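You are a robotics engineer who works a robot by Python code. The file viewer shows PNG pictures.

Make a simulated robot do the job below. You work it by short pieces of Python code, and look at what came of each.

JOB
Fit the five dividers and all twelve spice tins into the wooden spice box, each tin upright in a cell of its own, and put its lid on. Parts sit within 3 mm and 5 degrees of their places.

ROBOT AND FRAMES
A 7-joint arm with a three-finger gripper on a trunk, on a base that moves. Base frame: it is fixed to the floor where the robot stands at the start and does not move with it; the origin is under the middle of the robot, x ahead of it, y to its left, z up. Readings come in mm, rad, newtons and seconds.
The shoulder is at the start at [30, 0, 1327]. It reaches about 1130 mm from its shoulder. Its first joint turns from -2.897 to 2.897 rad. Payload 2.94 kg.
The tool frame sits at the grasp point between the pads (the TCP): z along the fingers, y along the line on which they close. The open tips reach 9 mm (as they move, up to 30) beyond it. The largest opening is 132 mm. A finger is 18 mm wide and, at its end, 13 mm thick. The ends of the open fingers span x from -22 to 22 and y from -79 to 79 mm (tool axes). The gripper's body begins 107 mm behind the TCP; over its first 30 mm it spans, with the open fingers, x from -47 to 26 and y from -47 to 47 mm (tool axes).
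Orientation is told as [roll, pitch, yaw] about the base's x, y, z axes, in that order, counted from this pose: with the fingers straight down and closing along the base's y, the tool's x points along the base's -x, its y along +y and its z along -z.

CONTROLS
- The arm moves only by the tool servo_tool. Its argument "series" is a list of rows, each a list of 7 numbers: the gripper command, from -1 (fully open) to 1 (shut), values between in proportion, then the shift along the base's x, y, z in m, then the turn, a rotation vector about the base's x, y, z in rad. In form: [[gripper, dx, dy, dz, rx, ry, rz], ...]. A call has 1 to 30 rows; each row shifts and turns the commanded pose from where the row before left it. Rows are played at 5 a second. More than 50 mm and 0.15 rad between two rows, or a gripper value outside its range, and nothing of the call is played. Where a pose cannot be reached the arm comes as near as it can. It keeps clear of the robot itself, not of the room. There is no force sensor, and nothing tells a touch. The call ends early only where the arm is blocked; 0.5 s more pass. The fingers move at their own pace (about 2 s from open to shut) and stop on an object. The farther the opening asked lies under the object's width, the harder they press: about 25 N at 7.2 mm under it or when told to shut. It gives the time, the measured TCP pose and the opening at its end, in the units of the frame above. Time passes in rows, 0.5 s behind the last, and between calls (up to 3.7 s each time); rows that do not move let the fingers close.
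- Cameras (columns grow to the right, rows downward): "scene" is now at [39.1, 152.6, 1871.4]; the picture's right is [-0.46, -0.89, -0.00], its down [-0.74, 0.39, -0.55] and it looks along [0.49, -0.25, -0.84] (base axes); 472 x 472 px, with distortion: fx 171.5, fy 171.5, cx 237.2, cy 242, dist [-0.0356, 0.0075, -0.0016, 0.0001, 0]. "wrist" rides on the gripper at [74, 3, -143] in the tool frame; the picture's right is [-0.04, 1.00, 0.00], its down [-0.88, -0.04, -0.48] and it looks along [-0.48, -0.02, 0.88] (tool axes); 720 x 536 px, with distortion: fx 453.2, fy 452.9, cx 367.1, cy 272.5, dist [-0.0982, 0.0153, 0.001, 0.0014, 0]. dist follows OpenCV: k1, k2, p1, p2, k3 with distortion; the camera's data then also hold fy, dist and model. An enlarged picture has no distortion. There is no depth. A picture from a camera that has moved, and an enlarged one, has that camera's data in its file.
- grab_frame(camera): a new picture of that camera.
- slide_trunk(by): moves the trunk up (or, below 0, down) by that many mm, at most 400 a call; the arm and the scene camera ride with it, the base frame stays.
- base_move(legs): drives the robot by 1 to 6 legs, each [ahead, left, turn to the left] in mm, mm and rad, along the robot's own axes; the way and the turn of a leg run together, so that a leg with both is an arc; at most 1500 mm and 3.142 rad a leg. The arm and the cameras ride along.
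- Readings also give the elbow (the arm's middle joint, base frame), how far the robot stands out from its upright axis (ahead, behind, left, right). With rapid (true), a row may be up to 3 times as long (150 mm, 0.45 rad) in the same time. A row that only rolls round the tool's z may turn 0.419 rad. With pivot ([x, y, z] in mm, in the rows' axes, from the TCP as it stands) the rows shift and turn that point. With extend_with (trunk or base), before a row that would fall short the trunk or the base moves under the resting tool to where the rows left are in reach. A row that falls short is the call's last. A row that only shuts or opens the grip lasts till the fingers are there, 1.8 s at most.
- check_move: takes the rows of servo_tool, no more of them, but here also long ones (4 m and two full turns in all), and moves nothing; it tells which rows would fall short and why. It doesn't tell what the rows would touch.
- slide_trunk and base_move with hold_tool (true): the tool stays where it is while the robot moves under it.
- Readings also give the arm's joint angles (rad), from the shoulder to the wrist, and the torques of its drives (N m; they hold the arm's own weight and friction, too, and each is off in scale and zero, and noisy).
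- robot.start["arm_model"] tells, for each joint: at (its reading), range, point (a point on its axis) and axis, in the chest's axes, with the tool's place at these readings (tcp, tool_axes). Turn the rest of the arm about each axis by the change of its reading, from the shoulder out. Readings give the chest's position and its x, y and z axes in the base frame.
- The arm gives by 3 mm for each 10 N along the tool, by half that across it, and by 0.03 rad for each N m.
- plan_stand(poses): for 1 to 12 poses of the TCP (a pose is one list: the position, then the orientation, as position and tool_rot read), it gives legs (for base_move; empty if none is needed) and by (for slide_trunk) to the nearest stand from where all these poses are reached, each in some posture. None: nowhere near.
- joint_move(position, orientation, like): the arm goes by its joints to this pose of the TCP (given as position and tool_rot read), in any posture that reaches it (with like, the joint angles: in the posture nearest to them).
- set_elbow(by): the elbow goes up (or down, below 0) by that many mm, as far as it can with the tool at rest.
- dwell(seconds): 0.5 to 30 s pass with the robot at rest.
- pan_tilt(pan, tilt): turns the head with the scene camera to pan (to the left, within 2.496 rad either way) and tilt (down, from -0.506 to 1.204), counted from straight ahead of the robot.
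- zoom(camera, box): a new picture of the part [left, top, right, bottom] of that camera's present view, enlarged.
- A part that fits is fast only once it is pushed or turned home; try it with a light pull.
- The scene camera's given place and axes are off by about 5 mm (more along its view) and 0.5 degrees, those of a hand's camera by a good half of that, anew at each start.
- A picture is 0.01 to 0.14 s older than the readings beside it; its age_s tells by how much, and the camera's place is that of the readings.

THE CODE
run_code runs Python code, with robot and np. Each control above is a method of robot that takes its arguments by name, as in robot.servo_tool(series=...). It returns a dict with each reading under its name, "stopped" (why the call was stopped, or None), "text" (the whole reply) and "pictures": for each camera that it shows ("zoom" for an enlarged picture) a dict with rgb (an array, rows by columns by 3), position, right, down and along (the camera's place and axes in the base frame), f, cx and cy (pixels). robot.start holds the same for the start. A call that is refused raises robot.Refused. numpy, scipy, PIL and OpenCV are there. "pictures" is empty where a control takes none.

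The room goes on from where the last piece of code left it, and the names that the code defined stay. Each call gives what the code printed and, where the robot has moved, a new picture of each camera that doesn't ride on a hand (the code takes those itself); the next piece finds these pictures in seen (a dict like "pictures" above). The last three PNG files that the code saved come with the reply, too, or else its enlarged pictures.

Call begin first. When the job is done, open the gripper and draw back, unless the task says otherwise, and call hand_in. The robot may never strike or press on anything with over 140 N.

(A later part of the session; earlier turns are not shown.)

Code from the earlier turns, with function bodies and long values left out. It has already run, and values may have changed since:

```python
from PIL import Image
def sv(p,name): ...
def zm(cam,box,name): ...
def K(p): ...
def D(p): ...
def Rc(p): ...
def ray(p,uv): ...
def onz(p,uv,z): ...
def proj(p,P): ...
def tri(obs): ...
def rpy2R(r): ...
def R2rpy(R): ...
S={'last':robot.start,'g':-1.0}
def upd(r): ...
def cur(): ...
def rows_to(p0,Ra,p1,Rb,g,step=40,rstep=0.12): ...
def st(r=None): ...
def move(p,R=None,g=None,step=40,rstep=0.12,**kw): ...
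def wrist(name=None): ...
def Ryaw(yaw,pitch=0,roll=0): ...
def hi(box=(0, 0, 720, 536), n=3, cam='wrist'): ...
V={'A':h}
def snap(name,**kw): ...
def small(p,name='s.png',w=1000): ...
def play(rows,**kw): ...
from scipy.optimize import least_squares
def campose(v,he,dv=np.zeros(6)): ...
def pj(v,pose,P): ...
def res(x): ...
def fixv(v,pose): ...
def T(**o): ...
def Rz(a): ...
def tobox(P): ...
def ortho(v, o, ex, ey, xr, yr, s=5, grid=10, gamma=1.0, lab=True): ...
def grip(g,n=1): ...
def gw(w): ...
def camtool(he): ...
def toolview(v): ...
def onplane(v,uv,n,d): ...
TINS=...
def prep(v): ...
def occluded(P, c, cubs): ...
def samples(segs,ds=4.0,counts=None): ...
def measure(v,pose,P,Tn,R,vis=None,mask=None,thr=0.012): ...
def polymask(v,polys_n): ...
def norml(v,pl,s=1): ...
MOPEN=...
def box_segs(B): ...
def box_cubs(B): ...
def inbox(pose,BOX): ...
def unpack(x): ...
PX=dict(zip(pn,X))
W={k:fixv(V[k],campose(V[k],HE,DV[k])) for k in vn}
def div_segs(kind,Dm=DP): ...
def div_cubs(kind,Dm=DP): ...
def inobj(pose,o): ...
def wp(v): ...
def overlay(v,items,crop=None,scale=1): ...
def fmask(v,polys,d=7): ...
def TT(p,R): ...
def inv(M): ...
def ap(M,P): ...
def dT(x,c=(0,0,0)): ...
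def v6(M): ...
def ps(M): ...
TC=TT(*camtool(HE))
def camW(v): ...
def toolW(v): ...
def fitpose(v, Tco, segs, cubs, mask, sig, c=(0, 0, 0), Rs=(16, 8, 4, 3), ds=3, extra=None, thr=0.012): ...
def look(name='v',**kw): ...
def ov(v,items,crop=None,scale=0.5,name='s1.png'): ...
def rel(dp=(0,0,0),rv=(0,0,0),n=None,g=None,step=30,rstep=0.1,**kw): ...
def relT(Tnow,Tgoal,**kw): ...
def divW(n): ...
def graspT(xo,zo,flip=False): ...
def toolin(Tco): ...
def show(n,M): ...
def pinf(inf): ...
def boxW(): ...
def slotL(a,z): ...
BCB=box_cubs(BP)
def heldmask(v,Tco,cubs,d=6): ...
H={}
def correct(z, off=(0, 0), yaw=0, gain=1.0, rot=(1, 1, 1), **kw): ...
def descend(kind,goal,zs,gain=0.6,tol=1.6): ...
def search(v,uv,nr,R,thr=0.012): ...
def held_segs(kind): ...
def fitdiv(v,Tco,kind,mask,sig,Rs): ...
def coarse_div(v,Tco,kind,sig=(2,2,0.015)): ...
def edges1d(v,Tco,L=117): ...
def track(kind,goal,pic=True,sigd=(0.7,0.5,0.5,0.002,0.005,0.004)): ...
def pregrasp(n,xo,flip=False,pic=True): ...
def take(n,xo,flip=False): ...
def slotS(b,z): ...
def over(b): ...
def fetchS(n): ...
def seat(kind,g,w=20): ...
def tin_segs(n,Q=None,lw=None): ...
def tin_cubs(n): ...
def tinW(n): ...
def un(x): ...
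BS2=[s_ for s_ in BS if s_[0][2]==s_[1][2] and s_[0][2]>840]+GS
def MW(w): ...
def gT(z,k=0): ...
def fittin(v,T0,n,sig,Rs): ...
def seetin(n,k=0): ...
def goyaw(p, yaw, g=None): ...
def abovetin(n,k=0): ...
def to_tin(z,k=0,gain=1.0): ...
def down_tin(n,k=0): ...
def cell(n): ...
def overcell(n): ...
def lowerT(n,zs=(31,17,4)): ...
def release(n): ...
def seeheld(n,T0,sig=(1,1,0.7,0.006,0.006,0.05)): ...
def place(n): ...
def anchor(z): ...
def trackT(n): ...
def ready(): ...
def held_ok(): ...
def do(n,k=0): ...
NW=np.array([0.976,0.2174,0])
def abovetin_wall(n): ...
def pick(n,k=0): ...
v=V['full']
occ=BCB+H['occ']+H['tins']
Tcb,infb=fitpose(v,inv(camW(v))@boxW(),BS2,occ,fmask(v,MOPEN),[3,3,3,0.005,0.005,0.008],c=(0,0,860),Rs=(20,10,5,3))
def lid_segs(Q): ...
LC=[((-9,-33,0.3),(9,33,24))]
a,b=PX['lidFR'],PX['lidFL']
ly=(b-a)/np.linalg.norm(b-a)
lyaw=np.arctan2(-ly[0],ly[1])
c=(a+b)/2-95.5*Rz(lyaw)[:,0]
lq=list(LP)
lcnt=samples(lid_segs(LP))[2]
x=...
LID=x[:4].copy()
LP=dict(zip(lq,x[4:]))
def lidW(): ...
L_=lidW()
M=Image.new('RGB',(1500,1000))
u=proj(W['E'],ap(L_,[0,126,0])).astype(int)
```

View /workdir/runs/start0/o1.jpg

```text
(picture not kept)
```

```python
vl=fixv(W['D'],inobj(wp(W['D']),LID))
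nb=onplane(vl,(841+390/3,1168+(466-375)/3),[0,0,1],0); print('near bottom',nb)
print('far top',onplane(vl,(841+360/3,1168+(681-375)/3),[1,0,0],-nb[0]-0.5), 'ends',onplane(vl,(841+84/3,1168+(610-375)/3),[0,0,1],19),onplane(vl,(841+665/3,1168+(650-375)/3),[0,0,1],19))
vl=fixv(W['E'],inobj(wp(W['E']),LID)); print('E far top',onplane(vl,(338+380/3,1099+279/3),[1,0,0],-nb[0]-0.5))
print('frame edge',onplane(vl,(564+(1440-750)/3,1012+(806-375)/3),[0,1,0],126.5),onplane(vl,(564+(1440-750)/3,1012+(852-375)/3),[0,1,0],126.5))
move([600,-230,1040],Ryaw(0.9)); move([620,-280,1020],Ryaw(1.93)); v=look('full2')
Tcb,infb=fitpose(v,inv(camW(v))@boxW(),BS2,occ,fmask(v,MOPEN),[3,3,3,0.005,0.005,0.008],c=(0,0,860),Rs=(20,10,5,3)); pinf(infb)
W['full2']=fixv(v,ps(boxW()@inv(Tcb)))
th=np.linspace(0,2*np.pi,14)[:-1]
ov(v,[(Tcb@cell(n),np.c_[5.6*np.cos(th),5.6*np.sin(th),th*0+13.8],(0,0,255)) for n in TINS]+[(Tcb@cell(n),samples([s_ for s_ in tin_segs(n) if s_[0][2]==0],3)[0],(255,0,255)) for n in TINS],crop=(600,200,1500,1150),scale=1.2,name='o1.jpg')
```

```text
near bottom [-6.4463  0.4494  0.    ]
far top [ 5.9463 -0.5858 23.457 ] ends [  3.7138 -34.4036  19.    ] [ 0.7224 35.5367 19.    ]
E far top [ 5.9463 -0.0413 22.6331]
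frame edge [ 94.9674 126.5     -7.6058] [ 96.7401 126.5     -0.0628]
{'n': 1273, 'nvis': 1286, 'med': 0.47, 'inl': 0.9, 'x': array([ 1.0312, -0.547 , -0.4601, -0.003 , -0.0027,  0.0005])}
at 645 s; pictures: scene, 2921_zoom.png, 2922_zoom.png, 2923_zoom.png
```

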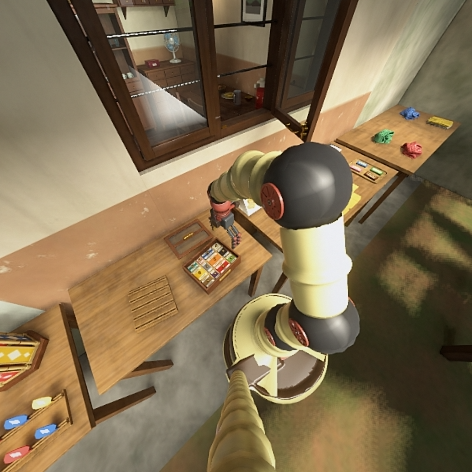

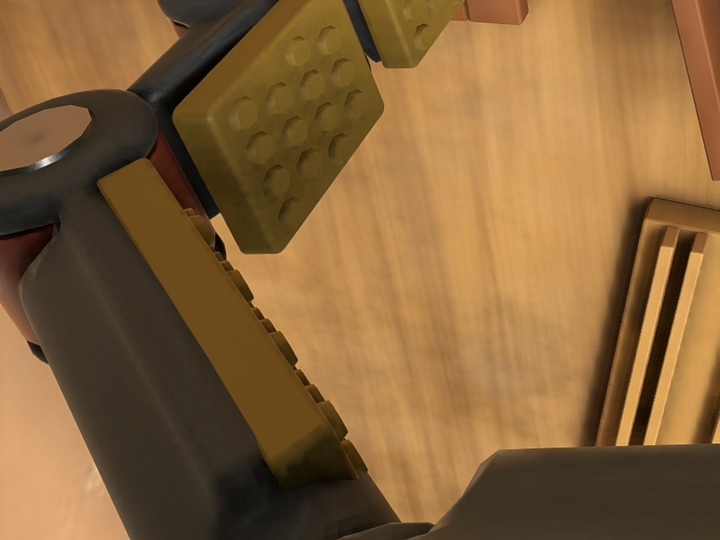

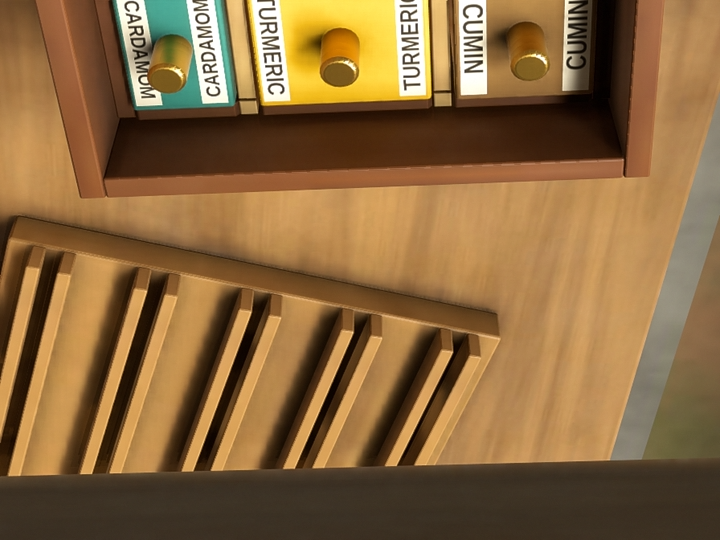

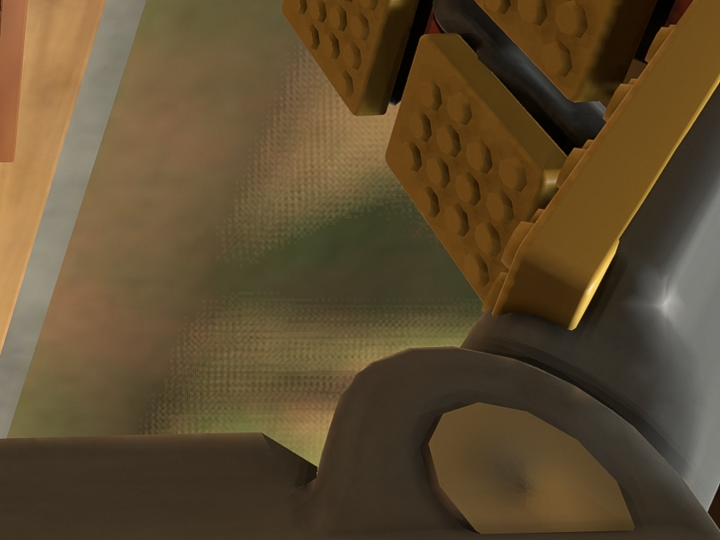

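View /workdir/runs/start0/o1.jpg

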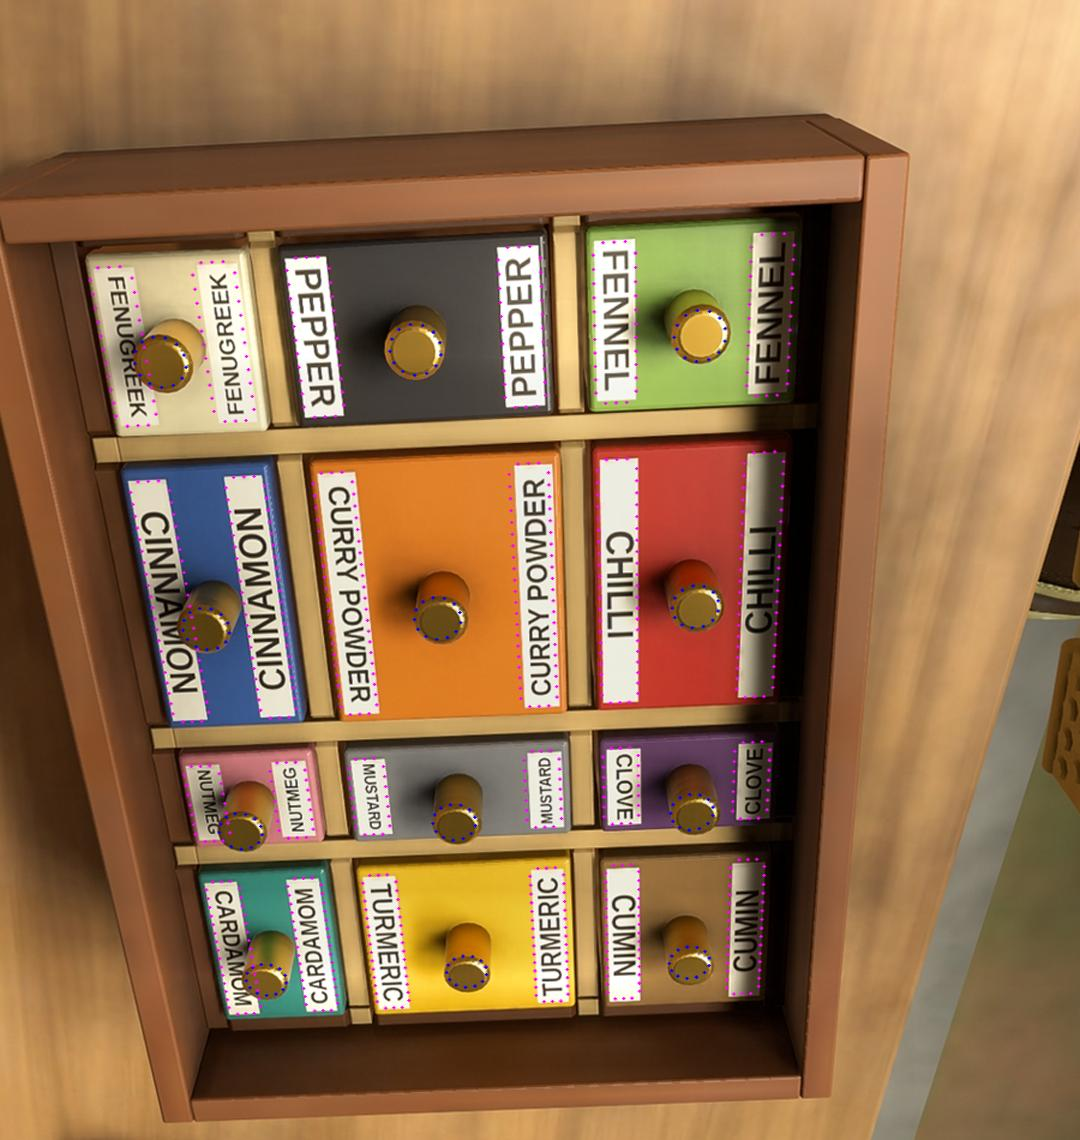

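```python
TB={}; LS_=[]
for n in TINS:
    segs=[s_ for s_ in tin_segs(n) if s_[0][2]==0]; P,Tn,_=samples(segs,1.5); x=np.zeros(6); T0=boxW()@cell(n)
    for R in (5,3,2.5):
        MS=[]
        for k in ('full','full2'):
            pose=ps(inv(T0@dT(x))@TT(*wp(W[k]))); MS.append((k,measure(V[k],pose,P,Tn,R,~occluded(P,pose[0],tin_cubs(n)))))
        f=lambda x: np.concatenate([((pj(V[k],ps(inv(T0@dT(x))@TT(*wp(W[k]))),P[i])-q)*nr).sum(1) for k,(i,q,nr) in MS]+[x[3:5]/0.02])
        s=least_squares(f,x,loss='soft_l1',f_scale=0.5); x=s.x
    TB[n]=cell(n)@dT(x); print(n,np.round(x*[1,1,1,57.3,57.3,57.3],1),round(np.median(abs(s.fun)),2))
    LS_+=[(tuple(ap(TB[n],a)),tuple(ap(TB[n],b))) for a,b in segs]
LSEG=lid_segs(LP)
LC=[((-7.5,-36,0.3),(7.5,36,24))]
def seelid():
    v=look(); T0=inv(camW(v))@lidW()
    Tco,inf=fitpose(v,T0,LSEG,LC,fmask(v,MW(S['last']['width']),12),[2,2,2,0.003,0.003,0.01],Rs=(20,10,5,3))
    e=v6(toolin(Tco)@inv(gT(0,-1)))
    print('lid',inf['n'],inf['inl'],'world shift',np.round(v6(inv(T0)@Tco)[:3],1),'tool in lid',np.round(e*[1,1,1,1e3,1e3,1e3],2))
    H.update(v=v,Tdw=camW(v)@Tco,Tco=Tco,e=e); ov(v,[(Tco,inf['P'],(0,0,255))],scale=0.45)
G=lidW()@gT(76,-1)
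move([660,-220,1000],Ryaw(0.4),g=gw(26),rstep=0.14); move([800,-140,960],G[:3,:3],rstep=0.14); move(G[:3,3],G[:3,:3],step=25); st(); seelid()
```

```text
cumin [-0.2  0.6  0.6  0.1 -0.2  0.1] 0.26
cinnamon [ 0.2 -0.6  0.6  0.  -0.  -0.2] 0.14
nutmeg [-0.6 -0.9  2.3 -0.7 -8.  -0.7] 0.48
cardamom [ 0.3 -0.2  0.5  0.1 -0.1  0. ] 0.13
curry [-0.9 -0.1  0.6  0.2 -0.2 -0.4] 0.14
pepper [ 0.1 -0.2  0.6 -0.  -0.2  0.2] 0.15
fennel [-0.1 -0.6  0.4  0.1 -0.3 -0. ] 0.32
fenugreek [ -1.    0.2   3.   -0.1 -11.3  -0.6] 0.34
mustard [-0.7 -0.1  0.6 -0.2 -0.  -0.2] 0.25
turmeric [-0.1 -0.1  0.7  0.4 -0.4  0. ] 0.3
chilli [-0.3 -0.2  0.6  0.2 -0.1 -0.3] 0.17
clove [-0.8 -0.   0.6  0.2 -0.1  0. ] 0.22
t 652.4 pos [ 856.5 -130.2  888.2] rot [ 0.002 -0.001 -1.342] w 25.9 q [-0.204  0.649  0.438  1.154 -0.002  0.892  1.548] elb [507.9, -202.2, 1388.4] stop None
lid 318 0.78 world shift [ 0.6  0.4 -0.4] tool in lid [ 0.67 -2.15 74.95 -2.83  4.08 -0.77]
at 653 s; pictures: scene, s1.png
```

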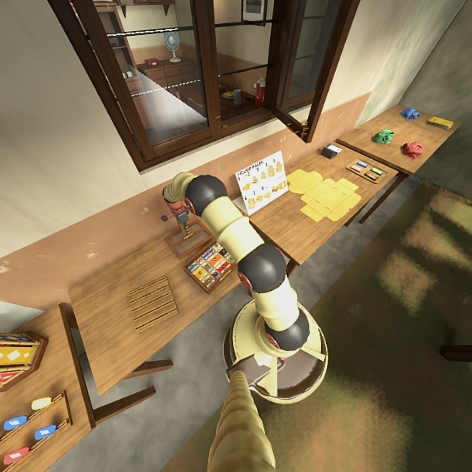

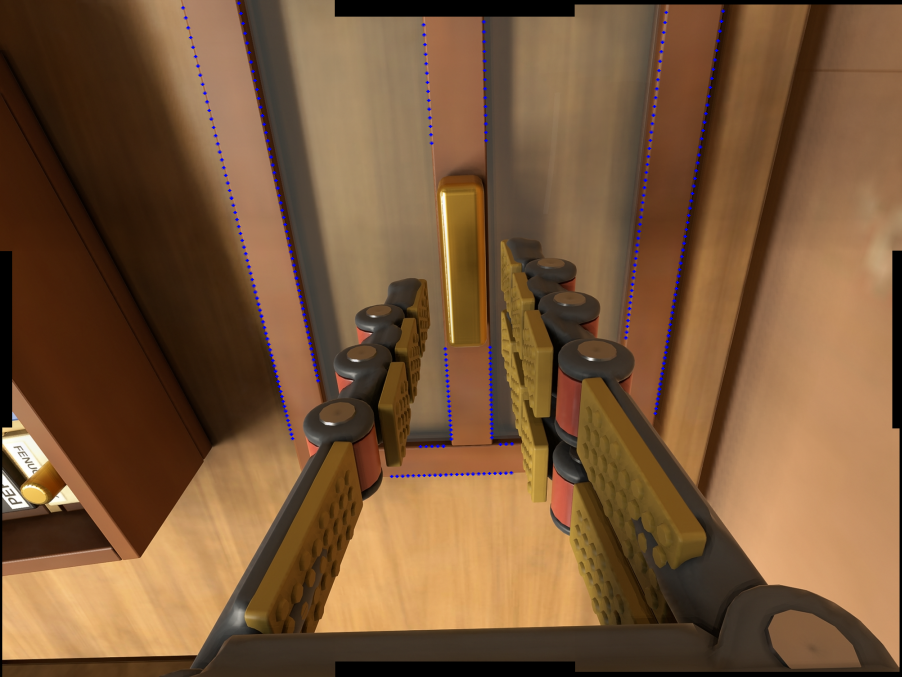

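```python
M=Image.new('RGB',(1200,1000))
for j,n in enumerate(('nutmeg','fenugreek')):
    segs=[s_ for s_ in tin_segs(n) if s_[0][2]>-1]; P,Tn,_=samples(segs,1.0); T0=boxW()@cell(n); best=None
    for dx in (-1,-.5,0,.5):
      for dy in (-.6,0,.6):
        x=np.r_[dx,dy,0.6,0,0,0]
        for R in (2.5,2):
            MS=[]
            for k in ('full','full2'):
                pose=ps(inv(T0@dT(x))@TT(*wp(W[k]))); MS.append((k,measure(V[k],pose,P,Tn,R,~occluded(P,pose[0],tin_cubs(n)))))
            f=lambda x: np.concatenate([((pj(V[k],ps(inv(T0@dT(x))@TT(*wp(W[k]))),P[i])-q)*nr).sum(1) for k,(i,q,nr) in MS]+[x[3:5]/0.02])
            s=least_squares(f,x,loss='soft_l1',f_scale=0.5); x=s.x
        sc_=(abs(s.fun)<0.6).sum()
        if best is None or sc_>best[0]: best=(sc_,x,len(s.fun))
    x=best[1]; print(n,best[0],best[2],np.round(x*[1,1,1,57.3,57.3,57.3],1)); TB[n]=cell(n)@dT(x)
    for i,k in enumerate(('full','full2')):
        Tco=inv(TT(*wp(W[k])))@boxW()@TB[n]; u=pj(V[k],ps(inv(Tco)),np.zeros(3)).astype(int)
        M.paste(overlay(V[k],[(ps(inv(Tco)),np.vstack([P[::2],np.c_[5.6*np.cos(th),5.6*np.sin(th),th*0+13.8]]),(0,0,255))],(u[0]-120,u[1]-100,u[0]+120,u[1]+100),2.5),(600*i,500*j))
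M.save('s1.png')
LS_=[(tuple(ap(TB[n],a)),tuple(ap(TB[n],b))) for n in TINS for a,b in tin_segs(n) if a[2]==0]
```

```text
nutmeg 276 354 [-0.7 -0.7  0.5 -0.5 -0.2  0. ]
fenugreek 268 365 [-0.7  0.   0.  -0.   0.8 -0.5]
at 653 s; pictures: s1.png
```

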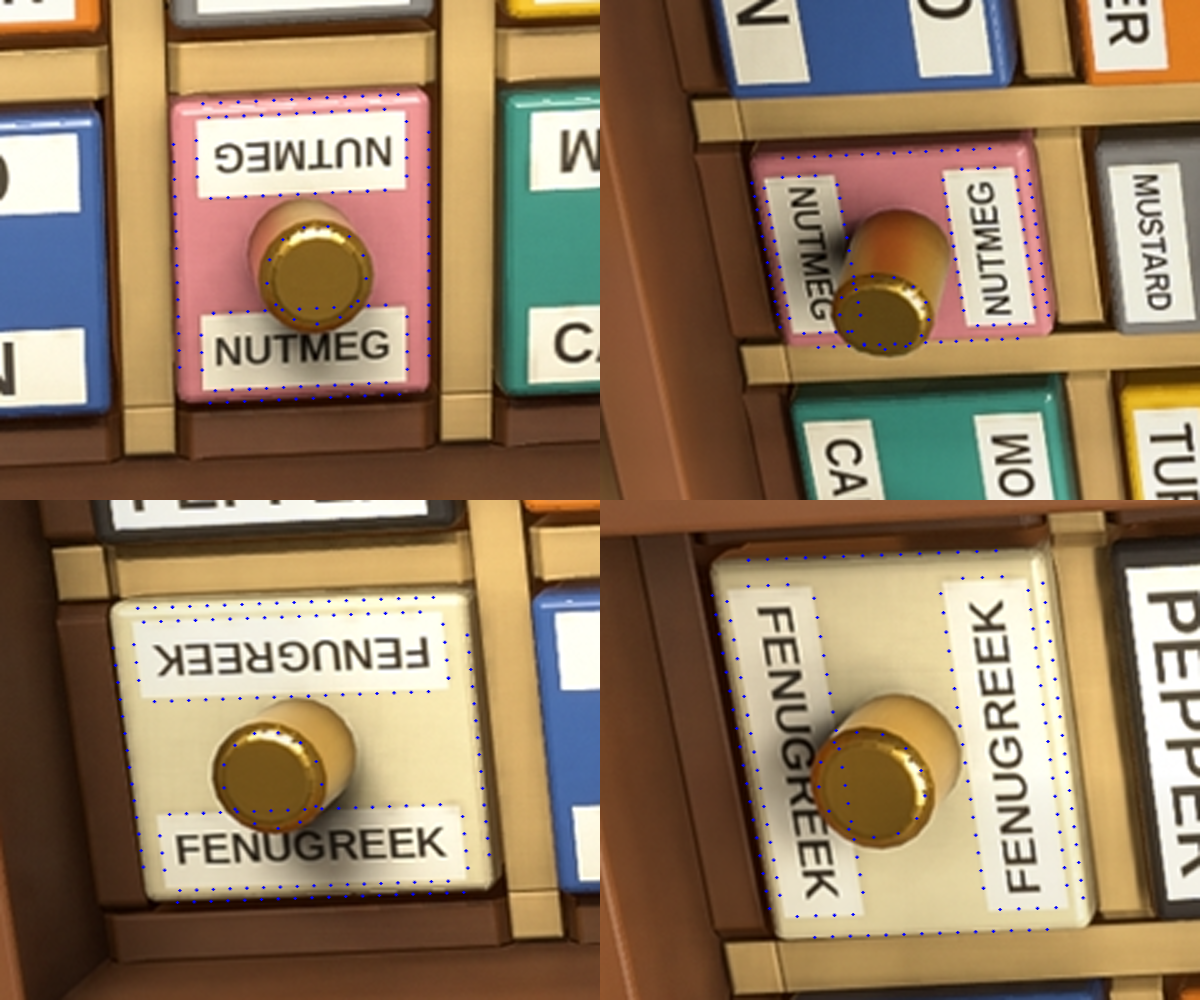

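```python
to_tin(44,-1); seelid(); to_tin(34.5,-1,0.8); seelid()
for it in range(2):
    e=H['e']
    if abs(e[0])>0.9 or abs(e[1])>2 or abs(e[2]-34.5)>1.3: to_tin(34.5,-1,0.7); seelid()
T0=TC@H['Tco']; T0[1,3]=-0.2
grip(1); upd(robot.dwell(seconds=0.5)); st()
rel((0,0,15),n=3); rel(-30*NW+[0,0,30],n=3); st()
v=look()
Tco,inf=fitpose(v,inv(TC)@T0,LSEG,LC,fmask(v,MW(S['last']['width']),12),[1,1,1,0.01,0.01,0.01],Rs=(14,8,5,3)); pinf(inf)
H['Tdt']=TC@Tco; show('lid in tool',H['Tdt']@gT(0,-1)); ov(v,[(Tco,inf['P'],(0,0,255))],scale=0.45)
```

```text
lid 325 0.85 world shift [1.4 2.  0.8] tool in lid [ 1.02  0.39 44.52 -3.17 -5.22 -1.15]
lid 331 0.85 world shift [-0.9  0.5 -0.2] tool in lid [-0.37 -0.15 34.53  1.7   2.47 -1.24]
t 658.0 pos [ 856.9 -128.9  847.5] rot [-0.004  0.003 -1.348] w 18.0 q [-0.206  0.705  0.456  1.133  0.003  0.846  1.553] elb [523.1, -198.3, 1363.7] stop None
t 660.1 pos [ 826.4 -136.4  894.5] rot [-0.003  0.002 -1.351] w 18.0 q [-0.204  0.569  0.475  1.243  0.003  0.852  1.552] elb [490.7, -205.6, 1409.7] stop None
{'n': 331, 'nvis': 574, 'med': 0.36, 'inl': 0.84, 'x': array([ 0.2097,  0.0988, -0.3658, -0.    ,  0.0039,  0.0005])}
lid in tool [ 0.19  0.01 34.89] [ 0.0015 -0.0017 -0.0017]
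at 661 s; pictures: scene, s1.png
```

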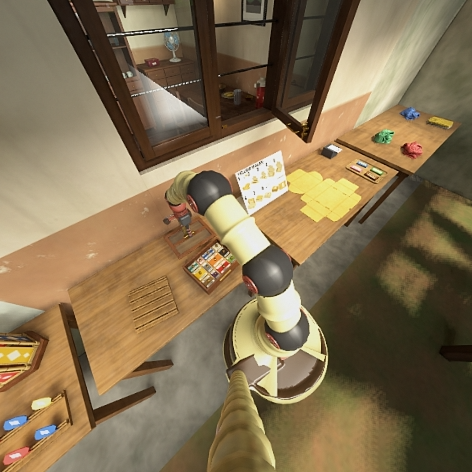

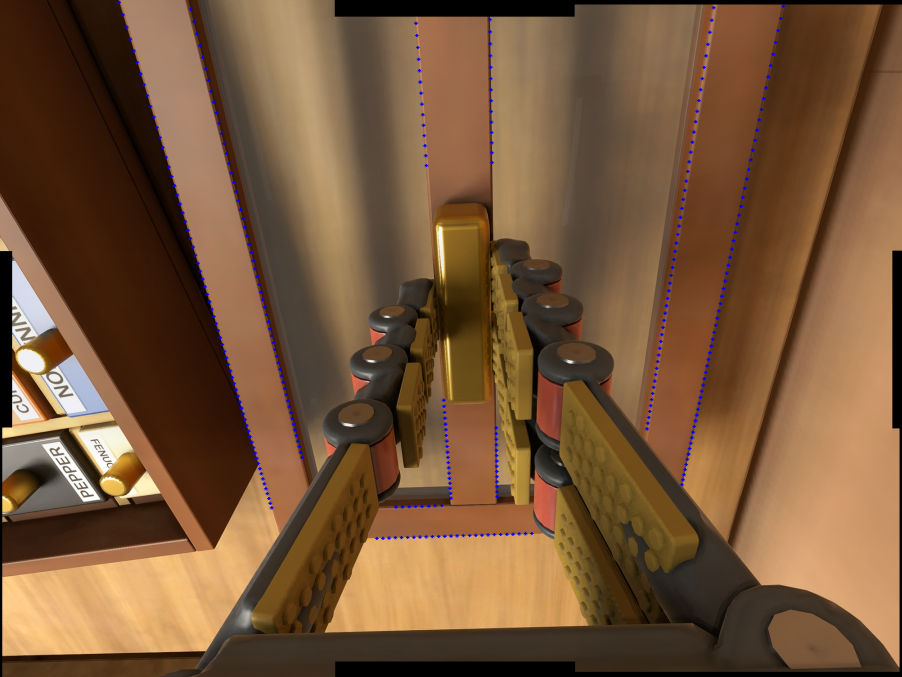

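```python
H['Tdt0']=H['Tdt'].copy()
LGOAL=TT([0,0,883.3],np.eye(3))
LOCC=[((e*85.5-11,-127.5,-14),(e*85.5+11,127.5,0.5)) for e in (-1,1)]+[((-96,e*116.3-11.3,-14),(96,e*116.3+11.3,0.5)) for e in (-1,1)]+[((-12,-110,-9),(12,110,0.5)),((-10,-36,0),(10,36,24))]
BS3=BS2+LS_
def trackL():
    v=look(); fm=fmask(v,MW(S['last']['width']),10)
    Tcd,inf=fitpose(v,inv(TC)@H['Tdt0'],LSEG,LC,fm,[0.5,0.5,0.5,0.004,0.006,0.004],Rs=(6,4,3))
    Tcb,infb=fitpose(v,inv(camW(v))@boxW(),BS3,occ,fm|heldmask(v,Tcd,LOCC,6),[3,3,3,0.005,0.005,0.008],c=(0,0,860),Rs=(16,8,4,3),ds=2.5)
    E=inv(LGOAL)@inv(Tcb)@Tcd
    H.update(v=v,Tcd=Tcd,Tcb=Tcb,E=E,goal=LGOAL,Tdt=TC@Tcd)
    print('fit',inf['n'],inf['inl'],infb['n'],infb['inl'],np.round(infb['x'][:3],1),'inhand',np.round(v6(TC@Tcd@gT(0,-1))*[1,1,1,1e3,1e3,1e3],1),'ERR',np.round(v6(E)*[1,1,1,1e3,1e3,1e3],1),'z',S['last']['position'][2],'tq',S['last']['joint torques'][1])
    ov(v,[(Tcd,inf['P'],(0,0,255)),(Tcb,infb['P'],(0,255,0))],scale=0.5)
rel((0,0,75),n=4)
Gt=boxW()@LGOAL@TT([0,0,40],np.eye(3))@inv(H['Tdt'])
move(Gt[:3,3]+[0,0,10],Gt[:3,:3],step=25); move(Gt[:3,3],Gt[:3,:3]); st(); trackL()
```

```text
t 664.9 pos [ 601.3 -186.9  957.9] rot [ 0.     0.006 -1.207] w 18.0 q [-0.192 -0.033  0.634  1.869  0.009  0.668  1.391] elb [311.4, -246.4, 1525.3] stop None
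fit 333 0.91 890 0.9 [1.7 1.2 0.6] inhand [ 0.1 -0.1 34.9 -2.6 -1.2 -2.1] ERR [-1.6 -1.2 39.2  1.9 -7.7  5.3] z 958.0 tq -27.95
at 665 s; pictures: scene, s1.png
```

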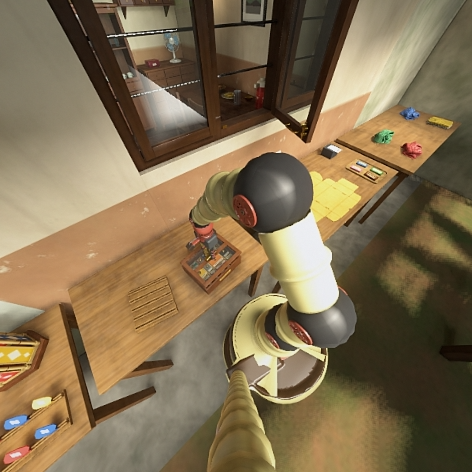

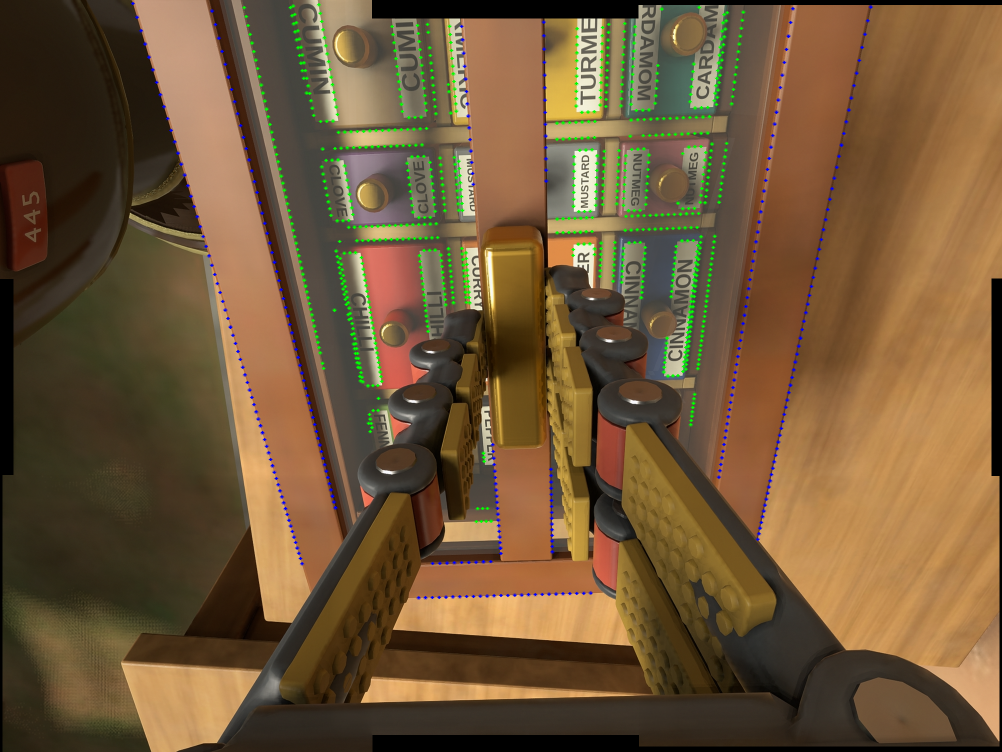

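```python
correct(13,step=10); trackL()
for it in range(6):
    e=v6(H['E'])
    if max(abs(e[0]),abs(e[1]))>0.45 or max(abs(e[3:]))>0.0045 or it==0: correct(9.5,gain=0.6); trackL()
```

```text
fit 334 0.88 741 0.73 [0.9 0.4 0.7] inhand [ 0.1 -0.2 34.8 -6.3 -0.7 -1. ] ERR [ 0.2  0.9 12.   2.8 -8.  -3.9] z 930.5 tq -29.02
fit 334 0.87 715 0.68 [-0.4  0.2  0.3] inhand [ 0.1 -0.2 34.8 -6.5 -0.7 -1.1] ERR [-0.9 -0.3  9.5 -3.6  2.9 -4.2] z 929.1 tq -29.99
fit 334 0.86 706 0.68 [ 0.6  1.2 -0.2] inhand [ 0.1 -0.2 34.8 -6.5 -0.7 -1. ] ERR [ 0.2 -0.4  9.3  1.7 -1.8 -4.1] z 928.0 tq -29.31
at 669 s; pictures: scene, s1.png
```

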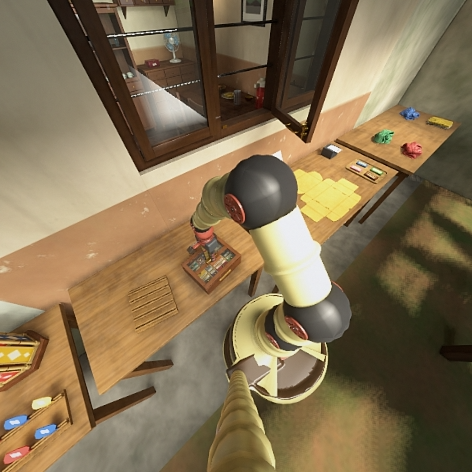

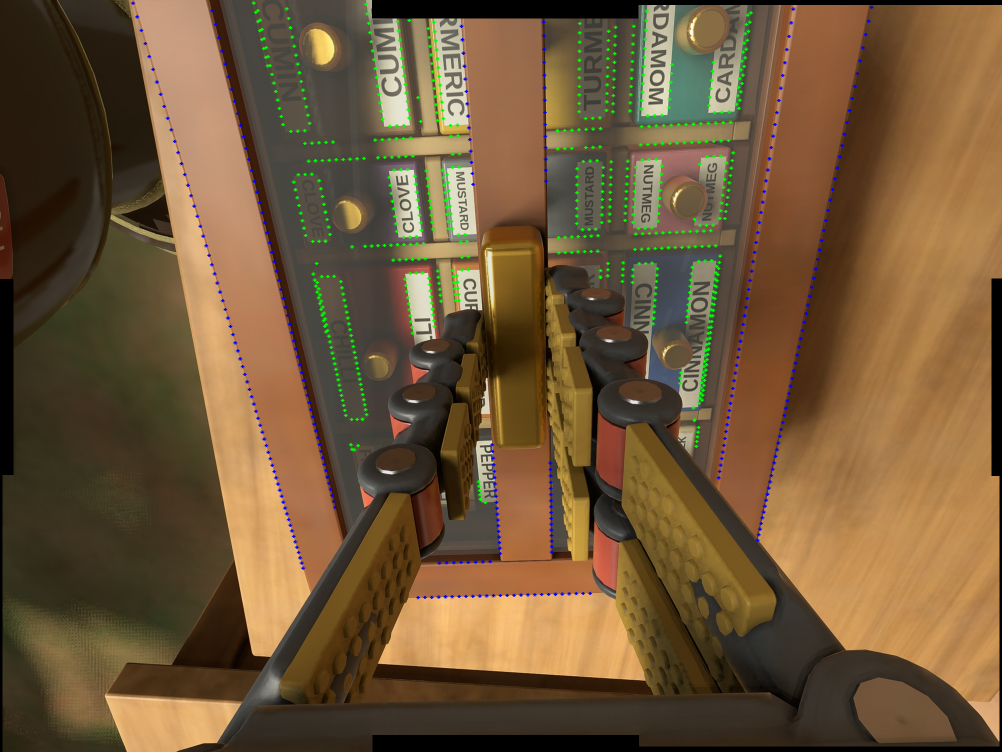

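```python
correct(6.5,gain=0.7,step=3); trackL()
correct(3,gain=0.5,step=2); trackL()
if H['E'][2,3]<4.3:
    correct(0,gain=0.5,step=2); trackL()
```

```text
fit 334 0.88 708 0.71 [0.2 0.  0.4] inhand [ 0.1 -0.2 34.8 -6.3 -0.6 -0.9] ERR [-0.   0.1  7.2  1.4 -1.   4.7] z 926.9 tq -28.56
fit 333 0.87 714 0.7 [ 0.5 -0.1 -0.1] inhand [ 0.1 -0.2 34.8 -6.3 -0.7 -1. ] ERR [-0.3  0.   3.8  5.1 -2.6  4.9] z 922.4 tq -28.97
fit 334 0.87 705 0.72 [ 1.1  0.5 -0.4] inhand [ 0.1 -0.2 34.8 -8.6 -0.7 -1. ] ERR [-0.4 -0.1  0.8  0.1 -7.1 -2.8] z 920.7 tq -27.91
at 673 s; pictures: scene, s1.png
```

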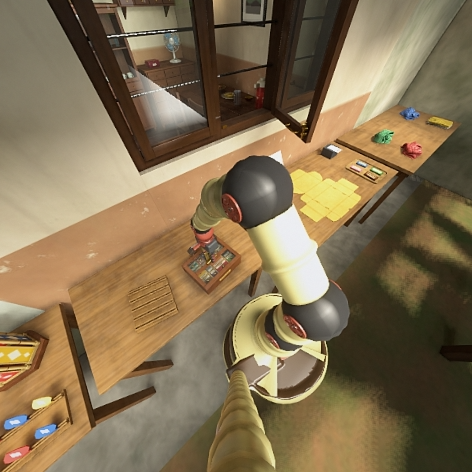

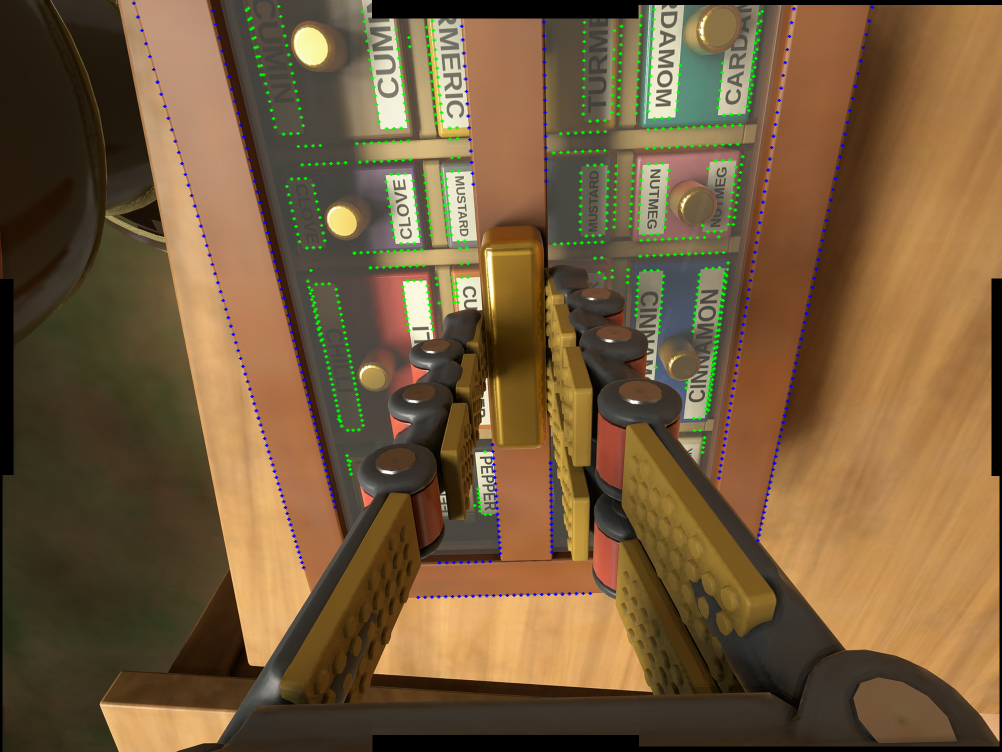

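```python
rel((0,0,-2.5)); trackL(); rel((0,0,-3)); trackL()
```

```text
fit 333 0.88 709 0.72 [ 1.1  0.5 -0.4] inhand [ 0.1 -0.2 34.8 -8.2  0.6 -1.4] ERR [-0.3  0.   0.8  0.2 -6.7 -2.6] z 920.7 tq -23.3
fit 331 0.9 703 0.71 [ 1.4  1.5 -0.2] inhand [ 0.2 -0.1 34.8 -8.9  2.2 -1.5] ERR [-0.3  0.1  0.8  0.9 -5.8 -2.4] z 920.6 tq -19.85
at 675 s; pictures: scene, s1.png
```

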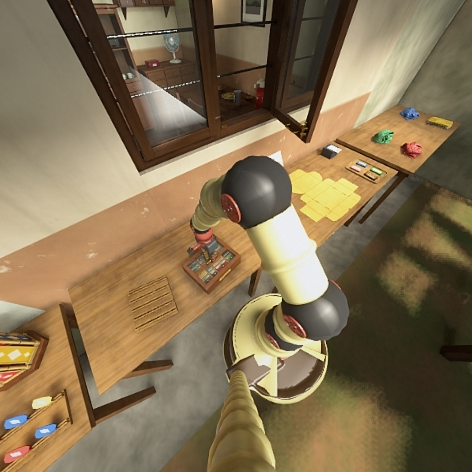

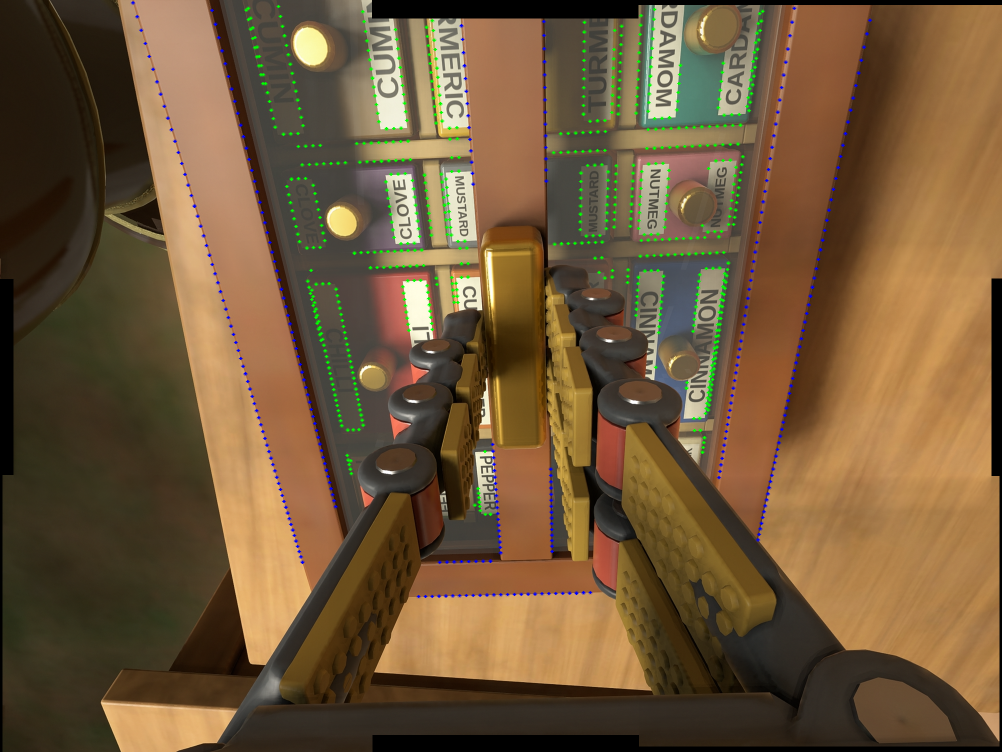

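```python
rel((0,0,5)); grip(gw(34)); rel((0,0,90),step=20); grip(-1); st()
move([560,20,1000],Ryaw(-1.208)); move([545,10,960],Ryaw(-1.208,pitch=-0.25)); st()
v=look('side'); u=proj(v,ap(boxW(),[0,126,860])).astype(int); print(u)
Image.fromarray(v['rgb'][max(0,u[1]-260):u[1]+560,400:1700]).resize((1040,656),Image.LANCZOS).save('s1.png')
sc=robot.grab_frame(camera='scene')['pictures']['scene']; u=proj(sc,ap(boxW(),[0,0,860]))
zs=zm('scene',[u[0]-36,u[1]-36,u[0]+36,u[1]+36],'s2.png'); Image.fromarray(zs['rgb']).resize((900,900),Image.LANCZOS).save('s2.png')
```

```text
t 679.4 pos [ 601.2 -186.3 1009.3] rot [-0.011  0.001 -1.214] w 132.0 q [-0.199 -0.079  0.572  1.862 -0.002  0.792  1.414] elb [283.0, -248.6, 1542.6] stop None
t 682.9 pos [541.7   9.5 959. ] rot [ 0.002 -0.251 -1.209] w 132.0 q [-0.771  0.084  0.609  1.749 -0.318  0.822  2.213] elb [300.1, -140.2, 1512.0] stop None
[978 726]
at 683 s; pictures: scene, s1.png, s2.png
```

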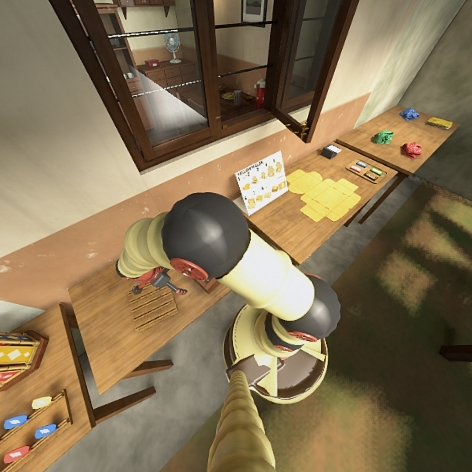

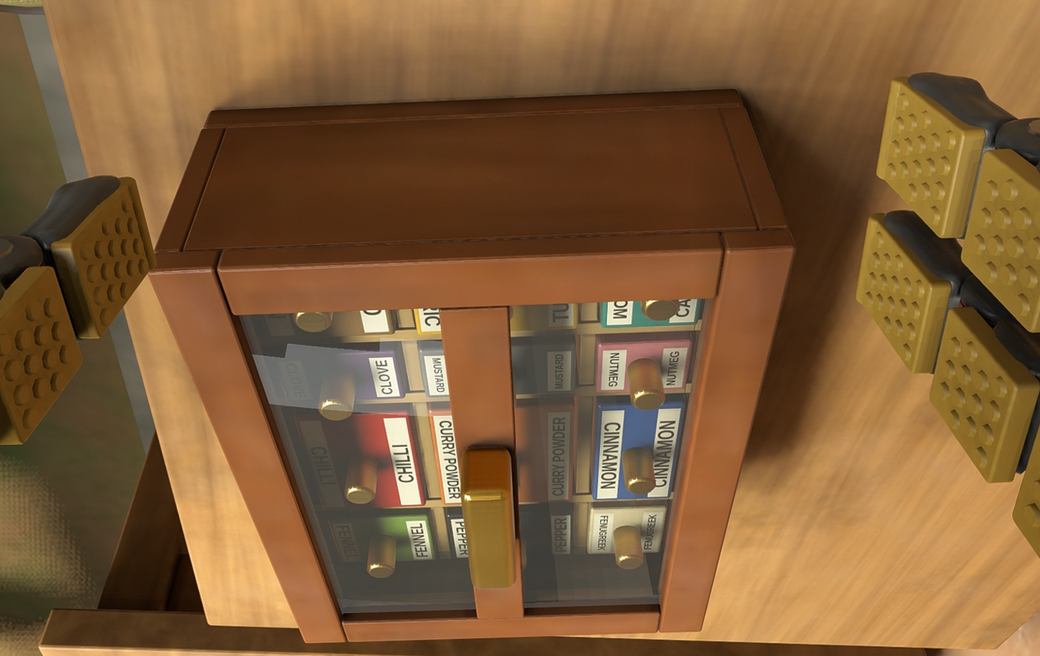

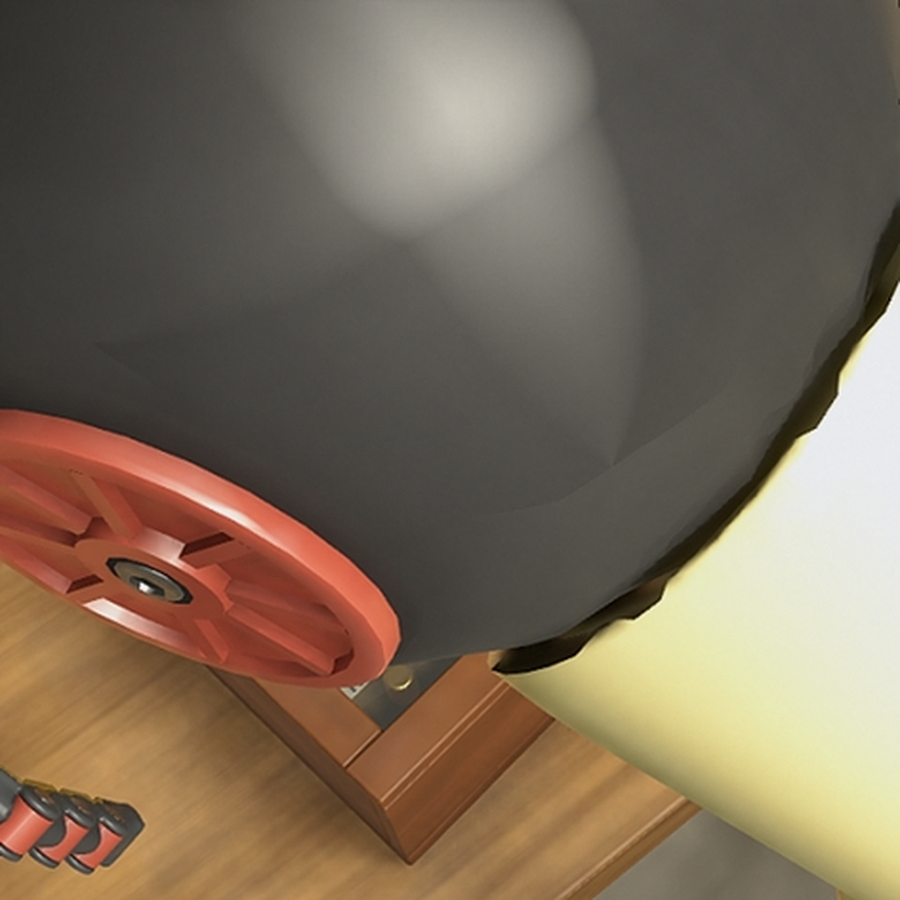

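```python
move([560,-20,1040],Ryaw(-1.208)); move([600,-200,1050],Ryaw(0.36),rstep=0.14); move([665,-380,1030],Ryaw(1.93),rstep=0.14); move([675,-385,975],Ryaw(1.93,pitch=-0.22)); st()
v=look('side2'); u=proj(v,ap(boxW(),[0,-126,860])).astype(int)
Image.fromarray(v['rgb'][max(0,u[1]-260):u[1]+560,400:1700]).resize((1040,656),Image.LANCZOS).save('s1.png')
move([660,-400,1080],Ryaw(1.93)); move([600,-480,1120],Ryaw(0.4),rstep=0.14); st()
sc=robot.grab_frame(camera='scene')['pictures']['scene']; u=proj(sc,ap(boxW(),[0,60,860]))
zs=zm('scene',[u[0]-75,u[1]-60,u[0]+55,u[1]+70],'s2.png'); Image.fromarray(zs['rgb']).resize((800,800),Image.LANCZOS).save('s2.png')
zs=zm('scene',[proj(sc,ap(boxW(),[0,0,860]))[0]-34,proj(sc,ap(boxW(),[0,0,860]))[1]-34,proj(sc,ap(boxW(),[0,0,860]))[0]+34,proj(sc,ap(boxW(),[0,0,860]))[1]+34],'s3.png'); Image.fromarray(zs['rgb']).resize((800,800),Image.LANCZOS).save('s3.png')
```

```text
t 694.0 pos [ 676.  -384.9  973.2] rot [ 0.    -0.22   1.929] w 132.0 q [ 0.304  0.211  0.531  1.6    0.216  0.942 -2.372] elb [380.1, -344.9, 1496.6] stop None
t 699.1 pos [ 600.2 -484.5 1120.5] rot [ 0.002 -0.003  0.406] w 132.0 q [ 0.449 -0.075  0.436  1.726  0.005  1.049 -0.855] elb [253.0, -319.4, 1558.3] stop None
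at 699 s; pictures: scene, s1.png, s2.png, s3.png
```

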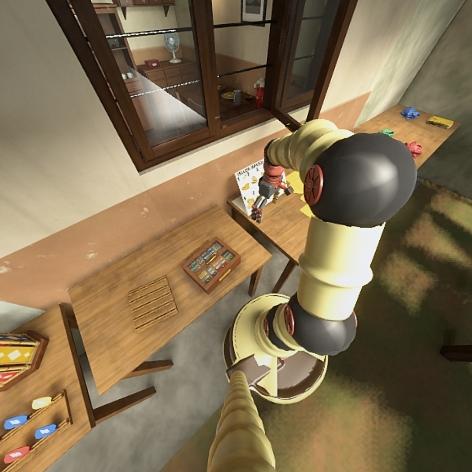

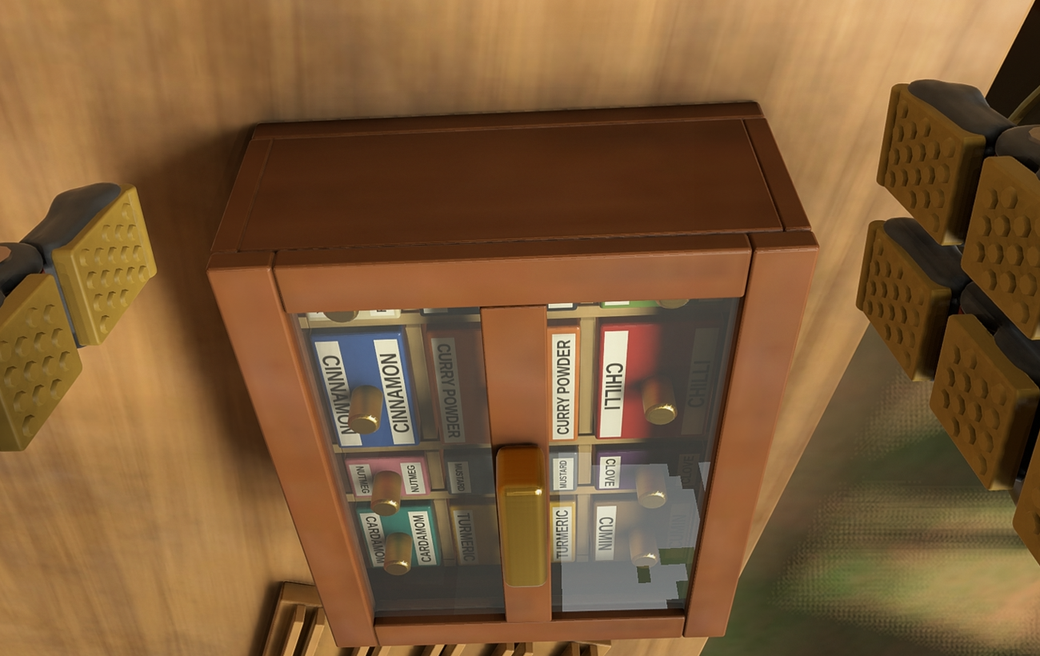

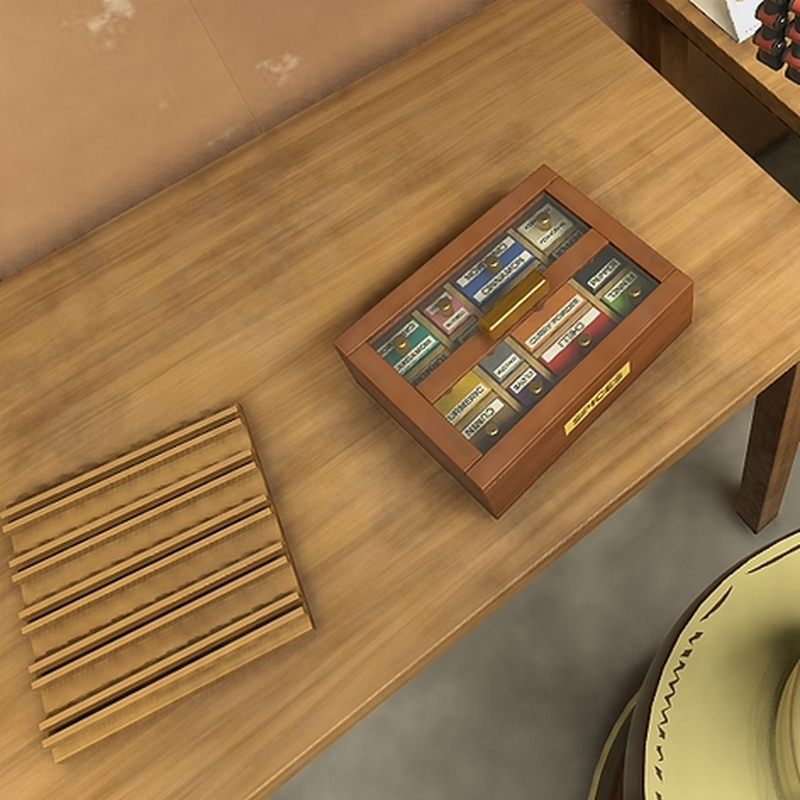

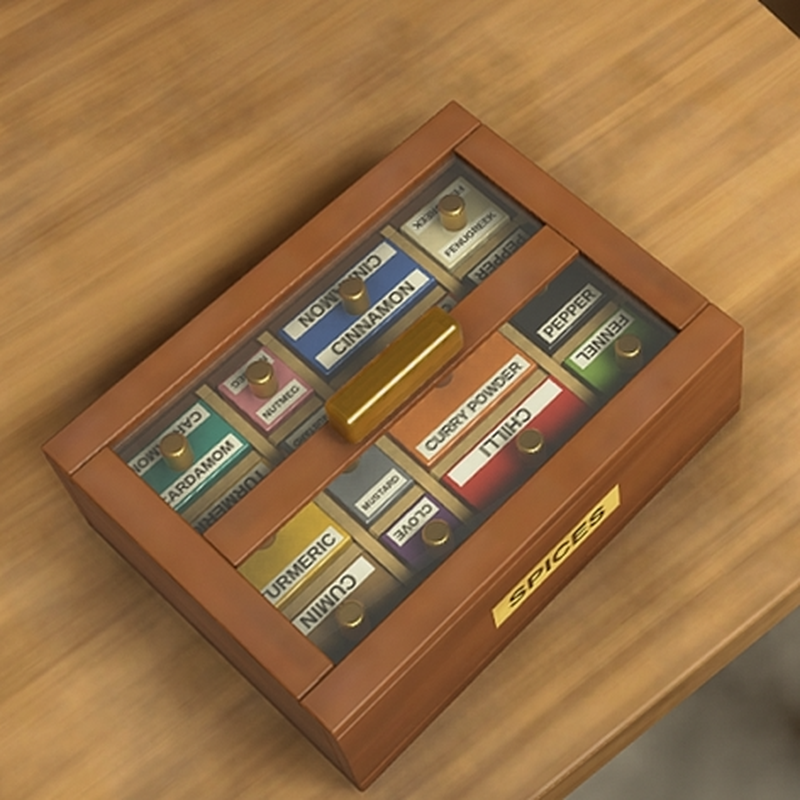

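Request:
hand_in()

```text
Handed in.
```

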